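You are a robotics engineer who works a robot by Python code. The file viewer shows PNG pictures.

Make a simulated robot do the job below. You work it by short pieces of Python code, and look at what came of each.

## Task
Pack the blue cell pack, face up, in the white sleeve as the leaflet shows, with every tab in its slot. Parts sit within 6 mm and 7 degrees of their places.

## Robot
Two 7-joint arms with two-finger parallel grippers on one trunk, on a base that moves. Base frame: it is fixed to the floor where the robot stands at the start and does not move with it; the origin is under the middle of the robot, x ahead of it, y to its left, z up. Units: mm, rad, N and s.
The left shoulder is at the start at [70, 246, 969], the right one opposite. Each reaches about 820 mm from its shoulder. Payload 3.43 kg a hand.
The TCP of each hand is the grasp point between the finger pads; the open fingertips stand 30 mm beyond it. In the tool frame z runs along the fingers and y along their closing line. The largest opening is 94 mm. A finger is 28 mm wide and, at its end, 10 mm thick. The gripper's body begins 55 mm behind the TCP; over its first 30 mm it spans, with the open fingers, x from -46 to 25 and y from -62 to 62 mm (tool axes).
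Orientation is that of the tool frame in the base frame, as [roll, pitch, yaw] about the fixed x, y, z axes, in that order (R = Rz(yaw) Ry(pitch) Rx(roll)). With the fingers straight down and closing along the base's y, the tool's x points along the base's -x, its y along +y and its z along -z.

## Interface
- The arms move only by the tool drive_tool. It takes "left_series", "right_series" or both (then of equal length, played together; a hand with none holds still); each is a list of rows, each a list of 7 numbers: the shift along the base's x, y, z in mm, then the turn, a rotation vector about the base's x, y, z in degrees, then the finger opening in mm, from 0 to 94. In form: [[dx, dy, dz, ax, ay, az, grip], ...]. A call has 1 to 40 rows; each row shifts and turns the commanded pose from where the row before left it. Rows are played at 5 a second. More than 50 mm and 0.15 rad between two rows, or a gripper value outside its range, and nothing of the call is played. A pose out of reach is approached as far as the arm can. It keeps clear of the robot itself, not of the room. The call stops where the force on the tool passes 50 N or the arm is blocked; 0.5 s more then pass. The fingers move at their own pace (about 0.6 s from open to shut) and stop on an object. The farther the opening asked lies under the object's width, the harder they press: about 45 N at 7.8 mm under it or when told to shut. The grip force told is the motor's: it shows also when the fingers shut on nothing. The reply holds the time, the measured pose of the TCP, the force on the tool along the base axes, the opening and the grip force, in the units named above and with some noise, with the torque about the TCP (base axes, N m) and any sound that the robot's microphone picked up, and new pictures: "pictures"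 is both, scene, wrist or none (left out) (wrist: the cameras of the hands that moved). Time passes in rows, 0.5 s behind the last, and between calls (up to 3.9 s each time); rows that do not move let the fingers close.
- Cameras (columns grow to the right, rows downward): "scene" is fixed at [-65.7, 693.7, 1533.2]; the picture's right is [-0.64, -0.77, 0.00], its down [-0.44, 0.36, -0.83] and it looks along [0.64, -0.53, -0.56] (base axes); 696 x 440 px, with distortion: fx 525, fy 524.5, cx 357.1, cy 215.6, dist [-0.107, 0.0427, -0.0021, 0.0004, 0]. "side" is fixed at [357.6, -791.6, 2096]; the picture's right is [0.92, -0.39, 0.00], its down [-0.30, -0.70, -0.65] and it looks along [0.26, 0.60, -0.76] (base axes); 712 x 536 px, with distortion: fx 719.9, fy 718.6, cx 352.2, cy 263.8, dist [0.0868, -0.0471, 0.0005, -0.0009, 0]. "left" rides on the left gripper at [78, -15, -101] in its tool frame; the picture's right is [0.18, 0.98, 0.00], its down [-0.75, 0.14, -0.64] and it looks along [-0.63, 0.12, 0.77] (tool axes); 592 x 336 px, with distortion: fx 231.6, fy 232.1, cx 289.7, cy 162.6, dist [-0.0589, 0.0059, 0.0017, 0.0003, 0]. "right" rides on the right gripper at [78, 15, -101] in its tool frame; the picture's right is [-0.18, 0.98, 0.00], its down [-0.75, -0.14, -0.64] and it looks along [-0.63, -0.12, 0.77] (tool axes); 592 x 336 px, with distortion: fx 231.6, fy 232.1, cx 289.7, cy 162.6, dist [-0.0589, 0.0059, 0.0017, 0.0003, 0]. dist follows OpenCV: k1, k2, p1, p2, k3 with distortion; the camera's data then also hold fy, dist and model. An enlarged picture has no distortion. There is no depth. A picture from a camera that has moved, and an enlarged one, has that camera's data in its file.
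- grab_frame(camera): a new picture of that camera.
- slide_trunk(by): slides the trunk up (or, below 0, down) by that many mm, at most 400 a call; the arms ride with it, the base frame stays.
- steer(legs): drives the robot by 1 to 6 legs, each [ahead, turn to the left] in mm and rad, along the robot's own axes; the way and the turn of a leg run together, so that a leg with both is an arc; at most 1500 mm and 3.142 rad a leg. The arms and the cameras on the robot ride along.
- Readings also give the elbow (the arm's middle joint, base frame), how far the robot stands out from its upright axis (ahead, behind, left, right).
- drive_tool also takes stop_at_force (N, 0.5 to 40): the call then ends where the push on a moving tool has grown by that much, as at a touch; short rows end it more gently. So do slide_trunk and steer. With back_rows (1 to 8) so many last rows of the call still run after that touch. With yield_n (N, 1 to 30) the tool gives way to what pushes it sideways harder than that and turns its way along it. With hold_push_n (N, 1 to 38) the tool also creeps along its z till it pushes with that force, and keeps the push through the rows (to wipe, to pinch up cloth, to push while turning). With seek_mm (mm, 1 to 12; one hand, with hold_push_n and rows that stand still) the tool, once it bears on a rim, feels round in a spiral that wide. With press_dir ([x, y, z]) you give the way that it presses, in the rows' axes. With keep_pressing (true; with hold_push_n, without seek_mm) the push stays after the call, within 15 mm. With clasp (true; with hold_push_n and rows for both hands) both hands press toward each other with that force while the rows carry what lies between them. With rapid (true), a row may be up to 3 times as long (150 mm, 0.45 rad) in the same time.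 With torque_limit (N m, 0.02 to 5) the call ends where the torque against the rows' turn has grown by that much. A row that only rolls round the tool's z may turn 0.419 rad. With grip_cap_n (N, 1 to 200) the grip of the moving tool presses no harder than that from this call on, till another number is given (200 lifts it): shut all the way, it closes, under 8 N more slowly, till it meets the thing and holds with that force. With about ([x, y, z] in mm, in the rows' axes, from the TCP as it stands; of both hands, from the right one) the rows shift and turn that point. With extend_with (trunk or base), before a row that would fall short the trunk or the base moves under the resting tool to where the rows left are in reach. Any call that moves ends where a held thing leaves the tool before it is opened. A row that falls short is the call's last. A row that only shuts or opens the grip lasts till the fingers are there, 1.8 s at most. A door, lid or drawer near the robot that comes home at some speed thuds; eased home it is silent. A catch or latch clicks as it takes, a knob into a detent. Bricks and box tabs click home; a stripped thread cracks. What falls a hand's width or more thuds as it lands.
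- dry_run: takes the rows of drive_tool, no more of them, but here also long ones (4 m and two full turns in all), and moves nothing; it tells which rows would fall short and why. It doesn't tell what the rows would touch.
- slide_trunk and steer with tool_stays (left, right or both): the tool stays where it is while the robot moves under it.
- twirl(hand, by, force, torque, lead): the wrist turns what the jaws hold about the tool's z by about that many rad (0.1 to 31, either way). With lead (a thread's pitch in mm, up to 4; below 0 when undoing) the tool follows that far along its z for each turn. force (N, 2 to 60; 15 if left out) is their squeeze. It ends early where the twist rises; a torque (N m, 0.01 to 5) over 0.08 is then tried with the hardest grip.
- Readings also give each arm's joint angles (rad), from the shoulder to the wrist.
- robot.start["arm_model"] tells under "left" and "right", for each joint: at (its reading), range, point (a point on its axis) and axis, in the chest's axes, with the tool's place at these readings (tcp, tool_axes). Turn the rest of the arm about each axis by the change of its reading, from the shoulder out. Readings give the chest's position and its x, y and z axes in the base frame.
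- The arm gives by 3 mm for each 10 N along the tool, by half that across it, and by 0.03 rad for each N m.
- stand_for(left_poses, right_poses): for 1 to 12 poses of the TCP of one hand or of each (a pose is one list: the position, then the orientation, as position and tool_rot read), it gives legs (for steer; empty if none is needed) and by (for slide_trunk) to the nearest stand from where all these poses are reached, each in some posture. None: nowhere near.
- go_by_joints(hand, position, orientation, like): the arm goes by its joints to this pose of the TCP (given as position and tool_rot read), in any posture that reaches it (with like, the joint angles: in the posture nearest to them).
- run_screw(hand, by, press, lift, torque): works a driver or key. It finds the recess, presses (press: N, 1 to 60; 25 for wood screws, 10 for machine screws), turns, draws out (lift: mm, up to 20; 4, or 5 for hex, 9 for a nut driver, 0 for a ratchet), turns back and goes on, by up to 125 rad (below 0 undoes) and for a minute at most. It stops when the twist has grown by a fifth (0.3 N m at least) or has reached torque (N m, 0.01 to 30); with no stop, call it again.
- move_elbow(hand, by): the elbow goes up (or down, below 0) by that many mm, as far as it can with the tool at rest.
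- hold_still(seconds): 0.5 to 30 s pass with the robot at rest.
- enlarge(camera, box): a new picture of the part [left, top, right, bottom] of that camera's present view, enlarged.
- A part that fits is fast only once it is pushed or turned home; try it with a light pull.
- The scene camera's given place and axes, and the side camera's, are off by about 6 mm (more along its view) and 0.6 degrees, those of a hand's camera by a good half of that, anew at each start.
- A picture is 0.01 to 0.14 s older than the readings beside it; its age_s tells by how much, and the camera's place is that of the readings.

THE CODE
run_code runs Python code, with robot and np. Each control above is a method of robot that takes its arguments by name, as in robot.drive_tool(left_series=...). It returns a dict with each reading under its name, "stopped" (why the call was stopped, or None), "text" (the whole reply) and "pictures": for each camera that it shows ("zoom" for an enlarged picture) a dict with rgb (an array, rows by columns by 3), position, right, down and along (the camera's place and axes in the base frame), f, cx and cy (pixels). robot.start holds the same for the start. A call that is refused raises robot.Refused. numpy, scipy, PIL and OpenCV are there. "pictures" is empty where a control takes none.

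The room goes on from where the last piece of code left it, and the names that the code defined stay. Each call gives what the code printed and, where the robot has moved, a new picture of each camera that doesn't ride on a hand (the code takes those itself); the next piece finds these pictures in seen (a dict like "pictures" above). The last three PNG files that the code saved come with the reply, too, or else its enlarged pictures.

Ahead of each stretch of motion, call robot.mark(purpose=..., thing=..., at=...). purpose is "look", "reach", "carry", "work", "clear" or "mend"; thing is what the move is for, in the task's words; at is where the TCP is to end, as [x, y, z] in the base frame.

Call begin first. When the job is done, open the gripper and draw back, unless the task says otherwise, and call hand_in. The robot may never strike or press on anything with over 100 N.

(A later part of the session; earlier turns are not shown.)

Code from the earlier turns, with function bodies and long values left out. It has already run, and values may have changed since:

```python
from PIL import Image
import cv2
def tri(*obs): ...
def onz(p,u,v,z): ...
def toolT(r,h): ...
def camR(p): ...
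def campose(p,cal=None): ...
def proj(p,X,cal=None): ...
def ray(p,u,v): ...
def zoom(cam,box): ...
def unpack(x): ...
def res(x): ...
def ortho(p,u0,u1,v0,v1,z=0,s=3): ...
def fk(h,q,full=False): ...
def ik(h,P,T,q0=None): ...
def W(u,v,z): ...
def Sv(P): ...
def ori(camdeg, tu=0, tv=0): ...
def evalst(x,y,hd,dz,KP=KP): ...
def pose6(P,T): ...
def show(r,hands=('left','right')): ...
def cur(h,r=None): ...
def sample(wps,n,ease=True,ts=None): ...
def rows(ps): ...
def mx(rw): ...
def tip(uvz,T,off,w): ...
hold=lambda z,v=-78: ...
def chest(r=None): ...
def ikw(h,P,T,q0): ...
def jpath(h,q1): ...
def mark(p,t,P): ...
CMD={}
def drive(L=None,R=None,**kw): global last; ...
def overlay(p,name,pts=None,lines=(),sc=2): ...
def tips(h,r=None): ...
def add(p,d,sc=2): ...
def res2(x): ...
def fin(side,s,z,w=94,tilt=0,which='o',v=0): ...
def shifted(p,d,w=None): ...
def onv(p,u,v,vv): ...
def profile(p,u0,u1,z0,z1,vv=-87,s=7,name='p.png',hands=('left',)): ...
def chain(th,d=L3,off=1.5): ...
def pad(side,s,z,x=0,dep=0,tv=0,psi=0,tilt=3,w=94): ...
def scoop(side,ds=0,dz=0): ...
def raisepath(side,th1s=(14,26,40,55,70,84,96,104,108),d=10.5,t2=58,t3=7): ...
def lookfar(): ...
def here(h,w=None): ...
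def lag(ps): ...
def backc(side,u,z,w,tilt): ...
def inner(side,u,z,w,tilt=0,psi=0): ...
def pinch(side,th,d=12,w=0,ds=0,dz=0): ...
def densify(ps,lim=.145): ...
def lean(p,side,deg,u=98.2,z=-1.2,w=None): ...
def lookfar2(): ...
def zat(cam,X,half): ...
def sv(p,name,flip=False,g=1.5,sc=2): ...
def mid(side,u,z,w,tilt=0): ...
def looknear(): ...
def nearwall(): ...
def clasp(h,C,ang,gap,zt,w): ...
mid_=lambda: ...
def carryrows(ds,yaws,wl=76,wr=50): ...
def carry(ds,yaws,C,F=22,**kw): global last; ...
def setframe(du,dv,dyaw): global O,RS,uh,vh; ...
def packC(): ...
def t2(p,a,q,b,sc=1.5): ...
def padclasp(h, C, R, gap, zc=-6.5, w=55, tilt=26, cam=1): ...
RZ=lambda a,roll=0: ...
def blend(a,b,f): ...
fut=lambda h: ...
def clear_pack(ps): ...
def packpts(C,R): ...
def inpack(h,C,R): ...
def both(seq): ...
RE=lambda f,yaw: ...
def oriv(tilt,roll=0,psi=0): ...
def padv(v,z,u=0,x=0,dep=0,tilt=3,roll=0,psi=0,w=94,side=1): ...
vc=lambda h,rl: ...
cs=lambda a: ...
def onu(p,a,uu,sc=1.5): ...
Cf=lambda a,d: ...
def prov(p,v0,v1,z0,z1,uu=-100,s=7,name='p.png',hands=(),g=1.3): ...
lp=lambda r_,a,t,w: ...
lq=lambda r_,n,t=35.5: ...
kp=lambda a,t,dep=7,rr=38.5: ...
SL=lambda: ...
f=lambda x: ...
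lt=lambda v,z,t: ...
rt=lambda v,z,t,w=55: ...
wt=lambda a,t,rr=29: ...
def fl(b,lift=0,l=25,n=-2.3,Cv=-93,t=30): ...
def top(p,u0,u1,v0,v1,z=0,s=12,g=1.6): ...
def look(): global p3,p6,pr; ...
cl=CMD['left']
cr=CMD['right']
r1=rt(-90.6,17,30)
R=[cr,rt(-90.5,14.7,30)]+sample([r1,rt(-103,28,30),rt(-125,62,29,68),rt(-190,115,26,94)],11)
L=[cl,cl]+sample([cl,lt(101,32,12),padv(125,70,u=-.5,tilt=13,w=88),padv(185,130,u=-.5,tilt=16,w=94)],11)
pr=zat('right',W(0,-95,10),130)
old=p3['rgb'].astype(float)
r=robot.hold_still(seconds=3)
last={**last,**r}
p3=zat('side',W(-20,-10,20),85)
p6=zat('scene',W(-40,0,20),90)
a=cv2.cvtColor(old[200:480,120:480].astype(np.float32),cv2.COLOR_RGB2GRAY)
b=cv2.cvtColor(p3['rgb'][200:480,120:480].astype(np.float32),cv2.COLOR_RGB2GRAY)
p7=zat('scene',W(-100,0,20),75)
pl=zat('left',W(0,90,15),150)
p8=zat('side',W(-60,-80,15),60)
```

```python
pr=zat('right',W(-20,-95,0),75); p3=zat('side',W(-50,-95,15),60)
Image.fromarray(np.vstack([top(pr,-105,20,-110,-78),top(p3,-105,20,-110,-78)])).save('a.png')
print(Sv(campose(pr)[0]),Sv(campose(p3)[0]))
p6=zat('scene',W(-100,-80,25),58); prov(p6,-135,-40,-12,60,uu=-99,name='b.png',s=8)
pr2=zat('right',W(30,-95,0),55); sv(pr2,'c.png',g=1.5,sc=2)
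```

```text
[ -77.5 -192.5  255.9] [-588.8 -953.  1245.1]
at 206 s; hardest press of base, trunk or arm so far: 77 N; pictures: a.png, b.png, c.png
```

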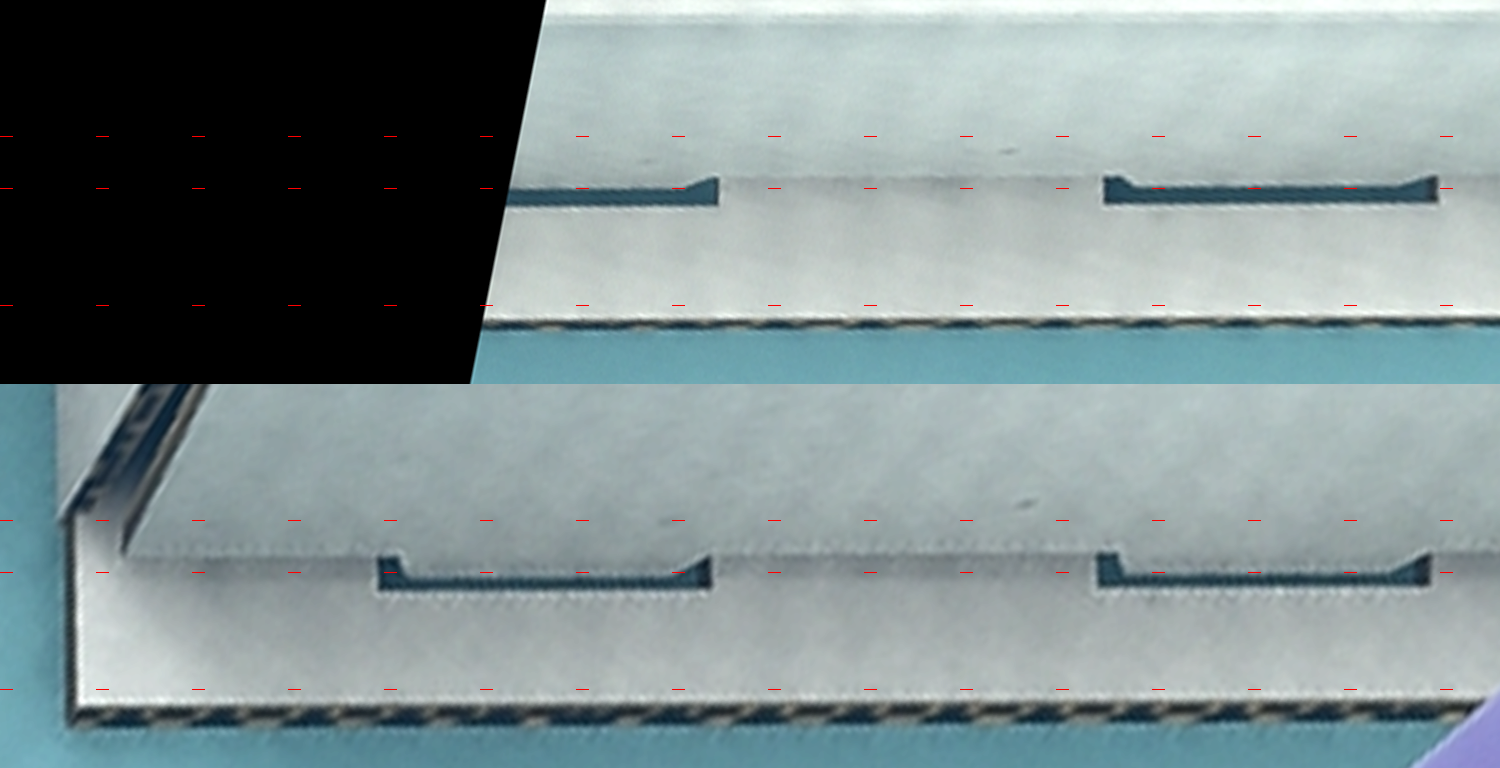

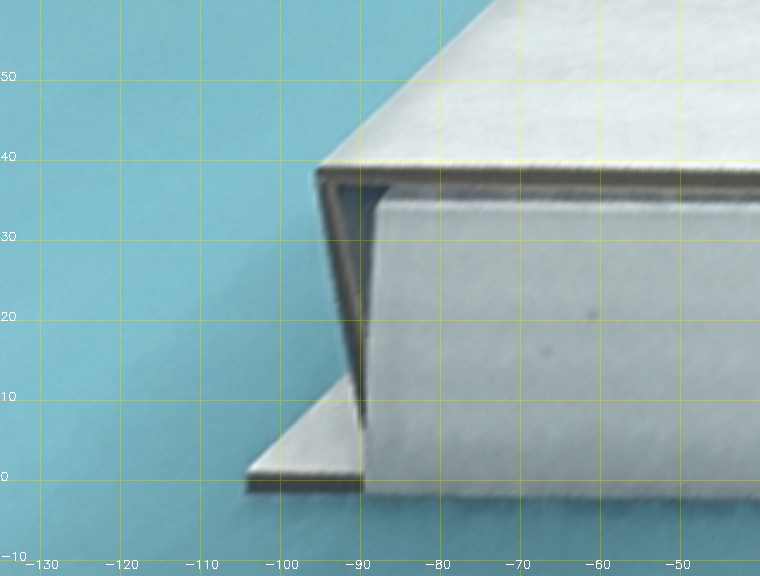

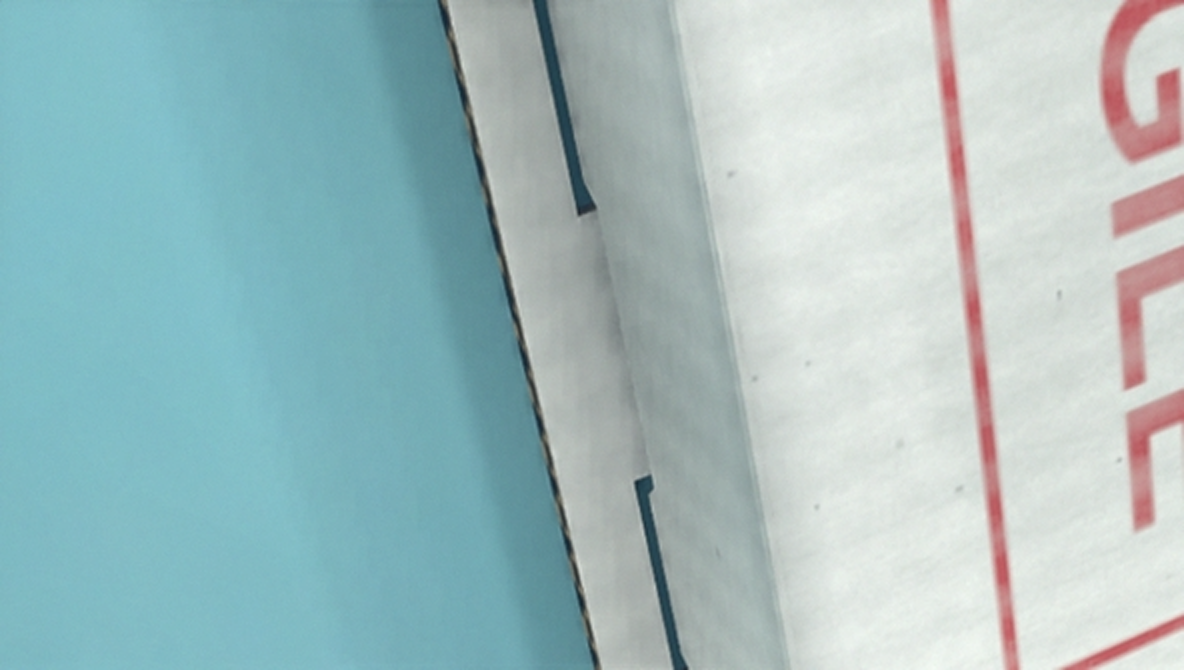

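```python
r0=here('right',94)
R=sample([r0,rt(-110,66,24,94),rt(-83,46,22,94)],7)+[rt(v,z,22,94) for v,z in[(-82.5,41.5),(-81.5,37.5),(-80.2,34),(-79,31)]]
print(mx(rows(R)),robot.dry_run(right_series=rows(R))['text'])
mark('work','white sleeve: press the lid tabs home',R[-1][0])
r=drive(None,R)
print([Sv(t) for t in tips('right')][:2])
p3=zat('side',W(-50,-95,15),60); Image.fromarray(top(p3,-105,20,-110,-60)).save('a.png')
p6=zat('scene',W(-100,-80,25),58); prov(p6,-135,-40,-12,60,uu=-99,name='b.png',s=8,hands=('right',))
```

```text
(np.float64(26.8), np.float64(0.019)) every row is in reach
stopped: None t 208.7
left uvz [ -3.3 146.  172. ] F [-0.4 -0.4  0.8] M [0.0, 0.0, -0.04] w 92.6 g 0.0 q [2.64, 1.03, 0.86, 1.58, -0.12, -2.1, 1.25]
right uvz [ -1.6 -50.   83.9] F [-0.9 -6.1 17.7] M [-1.05, 0.07, 0.01] w 92.1 g 0.1 q [2.33, -0.07, 0.98, 1.24, -0.02, -1.29, 1.18]
>> ["right joints allow a turn about the tool's z of: [1.745, -5.061]", 'hardest press of base, trunk or arm so far: 77 N', 'stops so far: 1']
[array([-15.2,   3.6,  71.8]), array([-14.6, -82.6,  39.5])]
at 209 s; hardest press of base, trunk or arm so far: 77 N; pictures: scene, side, a.png, b.png
```

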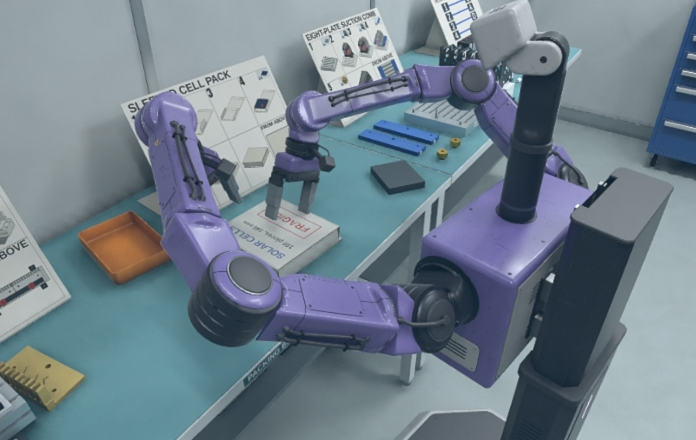

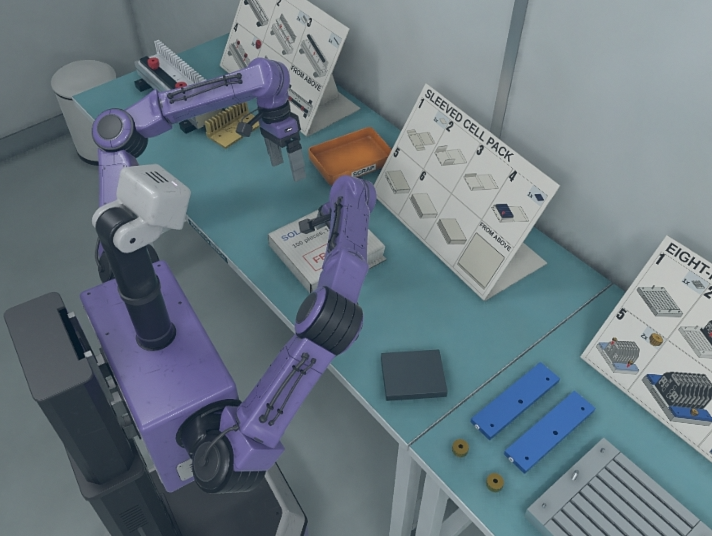

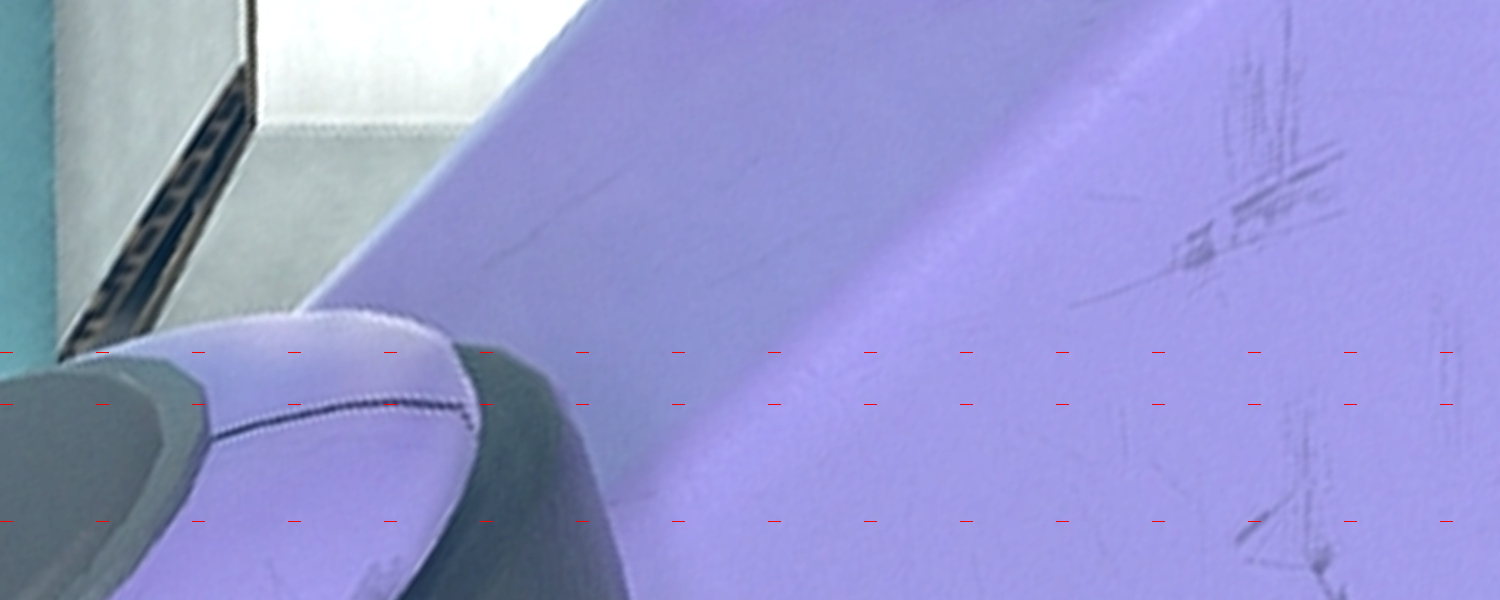

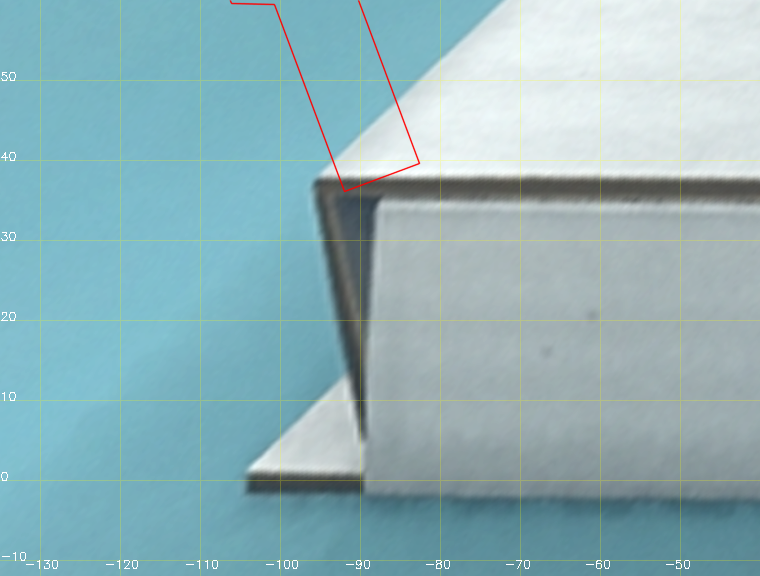

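```python
cr=CMD['right']
R=[cr,rt(-79.3,35,22,94),rt(-79.6,38.5,22,94)]+sample([rt(-80,43,22,94),rt(-100,72,23,94),rt(-190,120,26,94)],8)
print(mx(rows(R)),robot.dry_run(right_series=rows(R))['text'])
mark('clear','white sleeve',R[-1][0])
r=drive(None,R)
pr=zat('right',W(10,-95,0),100); p3=zat('side',W(-50,-95,15),60)
Image.fromarray(np.vstack([top(pr,-105,100,-110,-74,s=7),top(p3,-105,100,-110,-74,s=7)])).save('a.png')
p6=zat('scene',W(-100,-80,25),58); prov(p6,-135,-40,-12,60,uu=-99,name='b.png',s=8)
p8=zat('side',W(-20,-10,20),85); sv(p8,'c.png',g=1.15,sc=1.5)
```

```text
(np.float64(24.6), np.float64(0.012)) every row is in reach
stopped: None t 211.4
left uvz [ -1.2 148.4 171.1] F [ 0.8 -0.4 -0.3] M [0.01, 0.01, 0.0] w 92.6 g 0.1 q [2.64, 1.03, 0.86, 1.58, -0.12, -2.1, 1.25]
right uvz [  -0.6 -159.4  167.8] F [0.3 0.8 0.1] M [0.01, -0.02, -0.01] w 92.2 g 0.0 q [2.45, 0.28, 1.0, 1.39, 0.05, -1.46, 1.13]
>> ["right joints allow a turn about the tool's z of: [2.269, -5.411]", 'hardest press of base, trunk or arm so far: 77 N', 'stops so far: 1']
at 211 s; hardest press of base, trunk or arm so far: 77 N; pictures: scene, side, a.png, b.png, c.png
```

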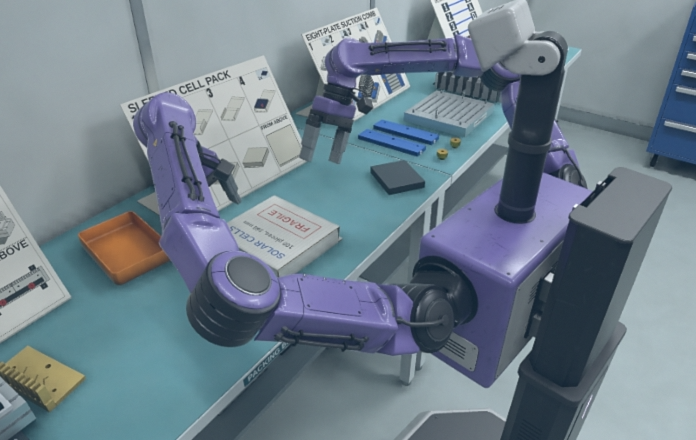

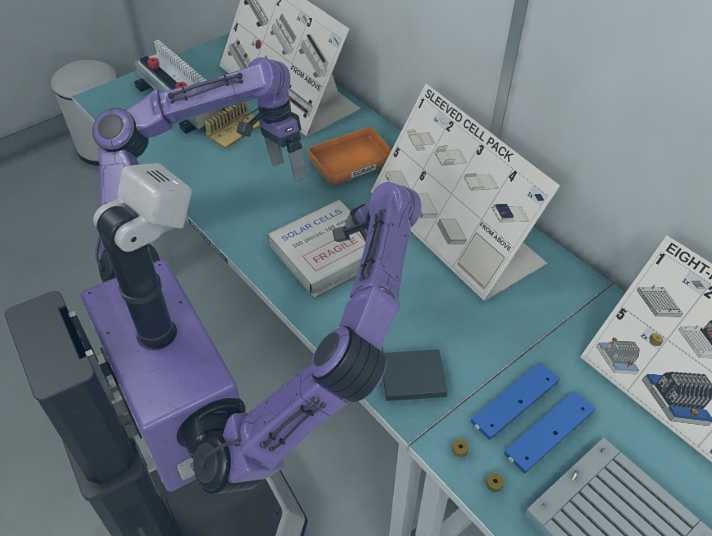

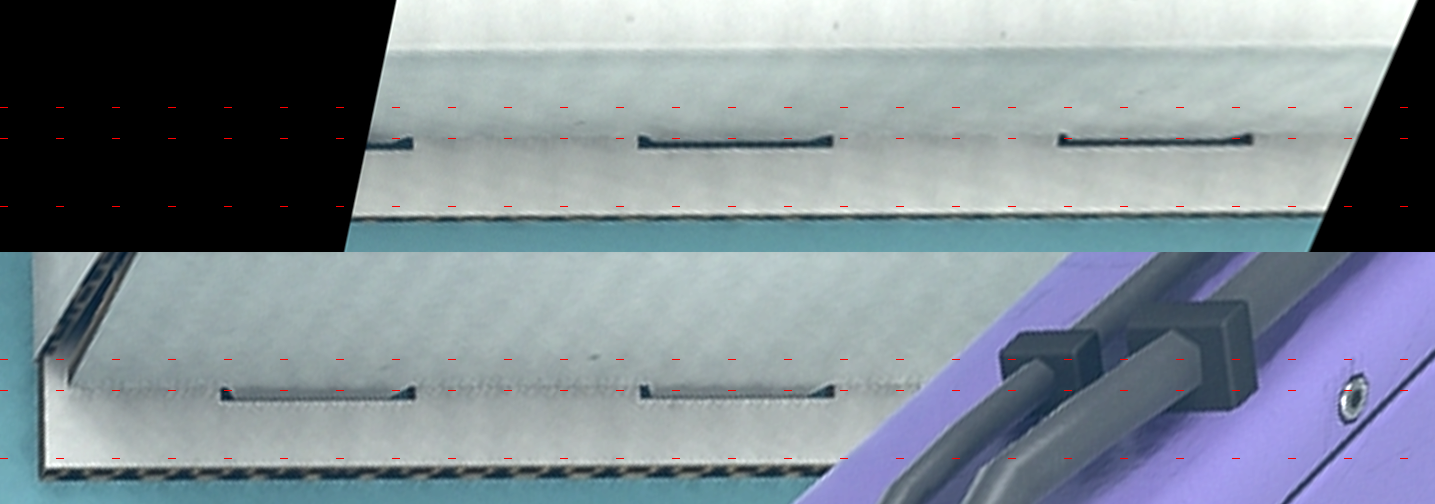

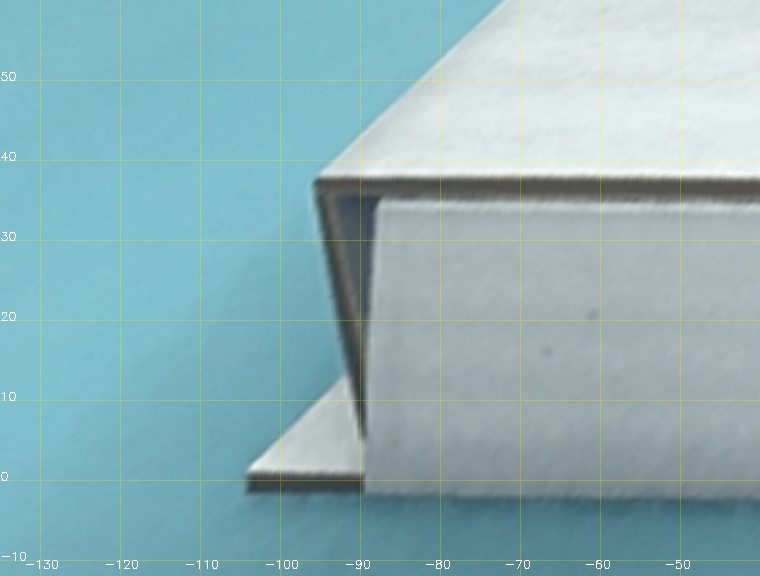

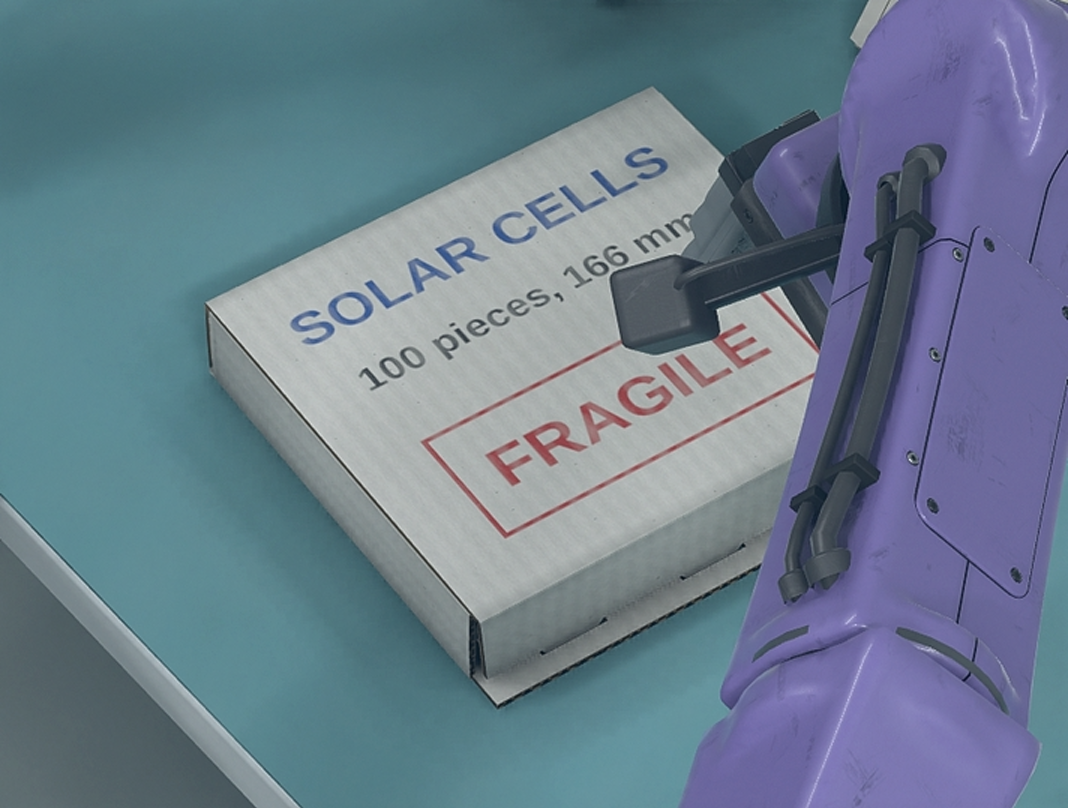

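```python
old=p6['rgb'].astype(np.float32)
r=robot.hold_still(seconds=3); print([l for l in r['text'].split('\n') if 'heard' in l])
p6=zat('scene',W(-100,-80,25),58); prov(p6,-135,-40,-12,60,uu=-99,name='b.png',s=8)
print(cv2.phaseCorrelate(cv2.cvtColor(old,cv2.COLOR_RGB2GRAY),cv2.cvtColor(p6['rgb'].astype(np.float32),cv2.COLOR_RGB2GRAY)))
```

```text
[]
((-0.0073632638057574695, -0.005210831543479344), 0.9946958840452594)
at 214 s; hardest press of base, trunk or arm so far: 77 N; pictures: scene, side, b.png
```

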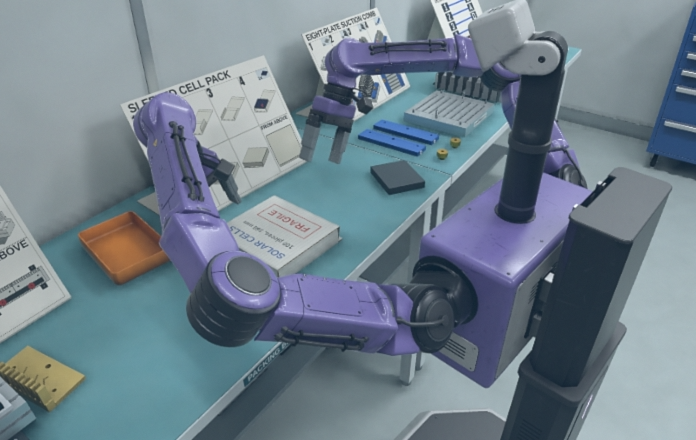

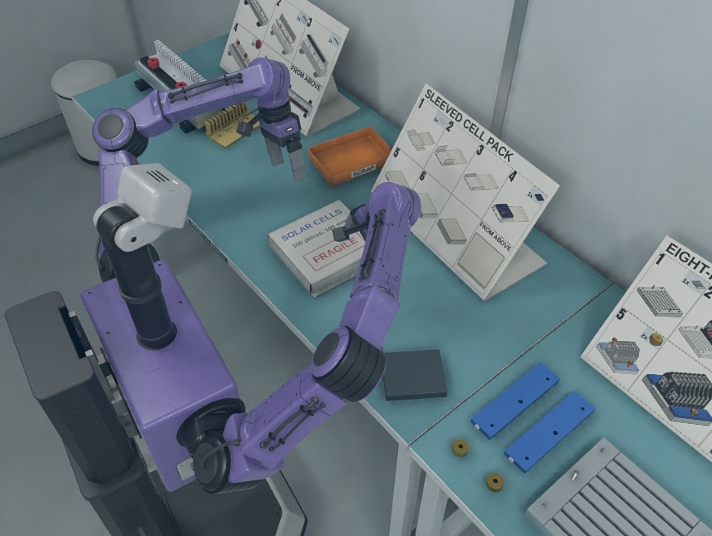

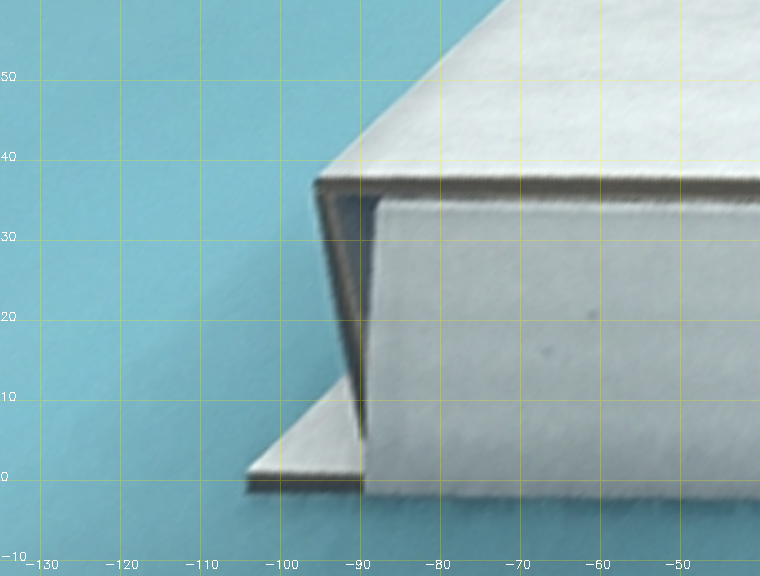

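Request:
hand_in()

```text
Handed in.
```

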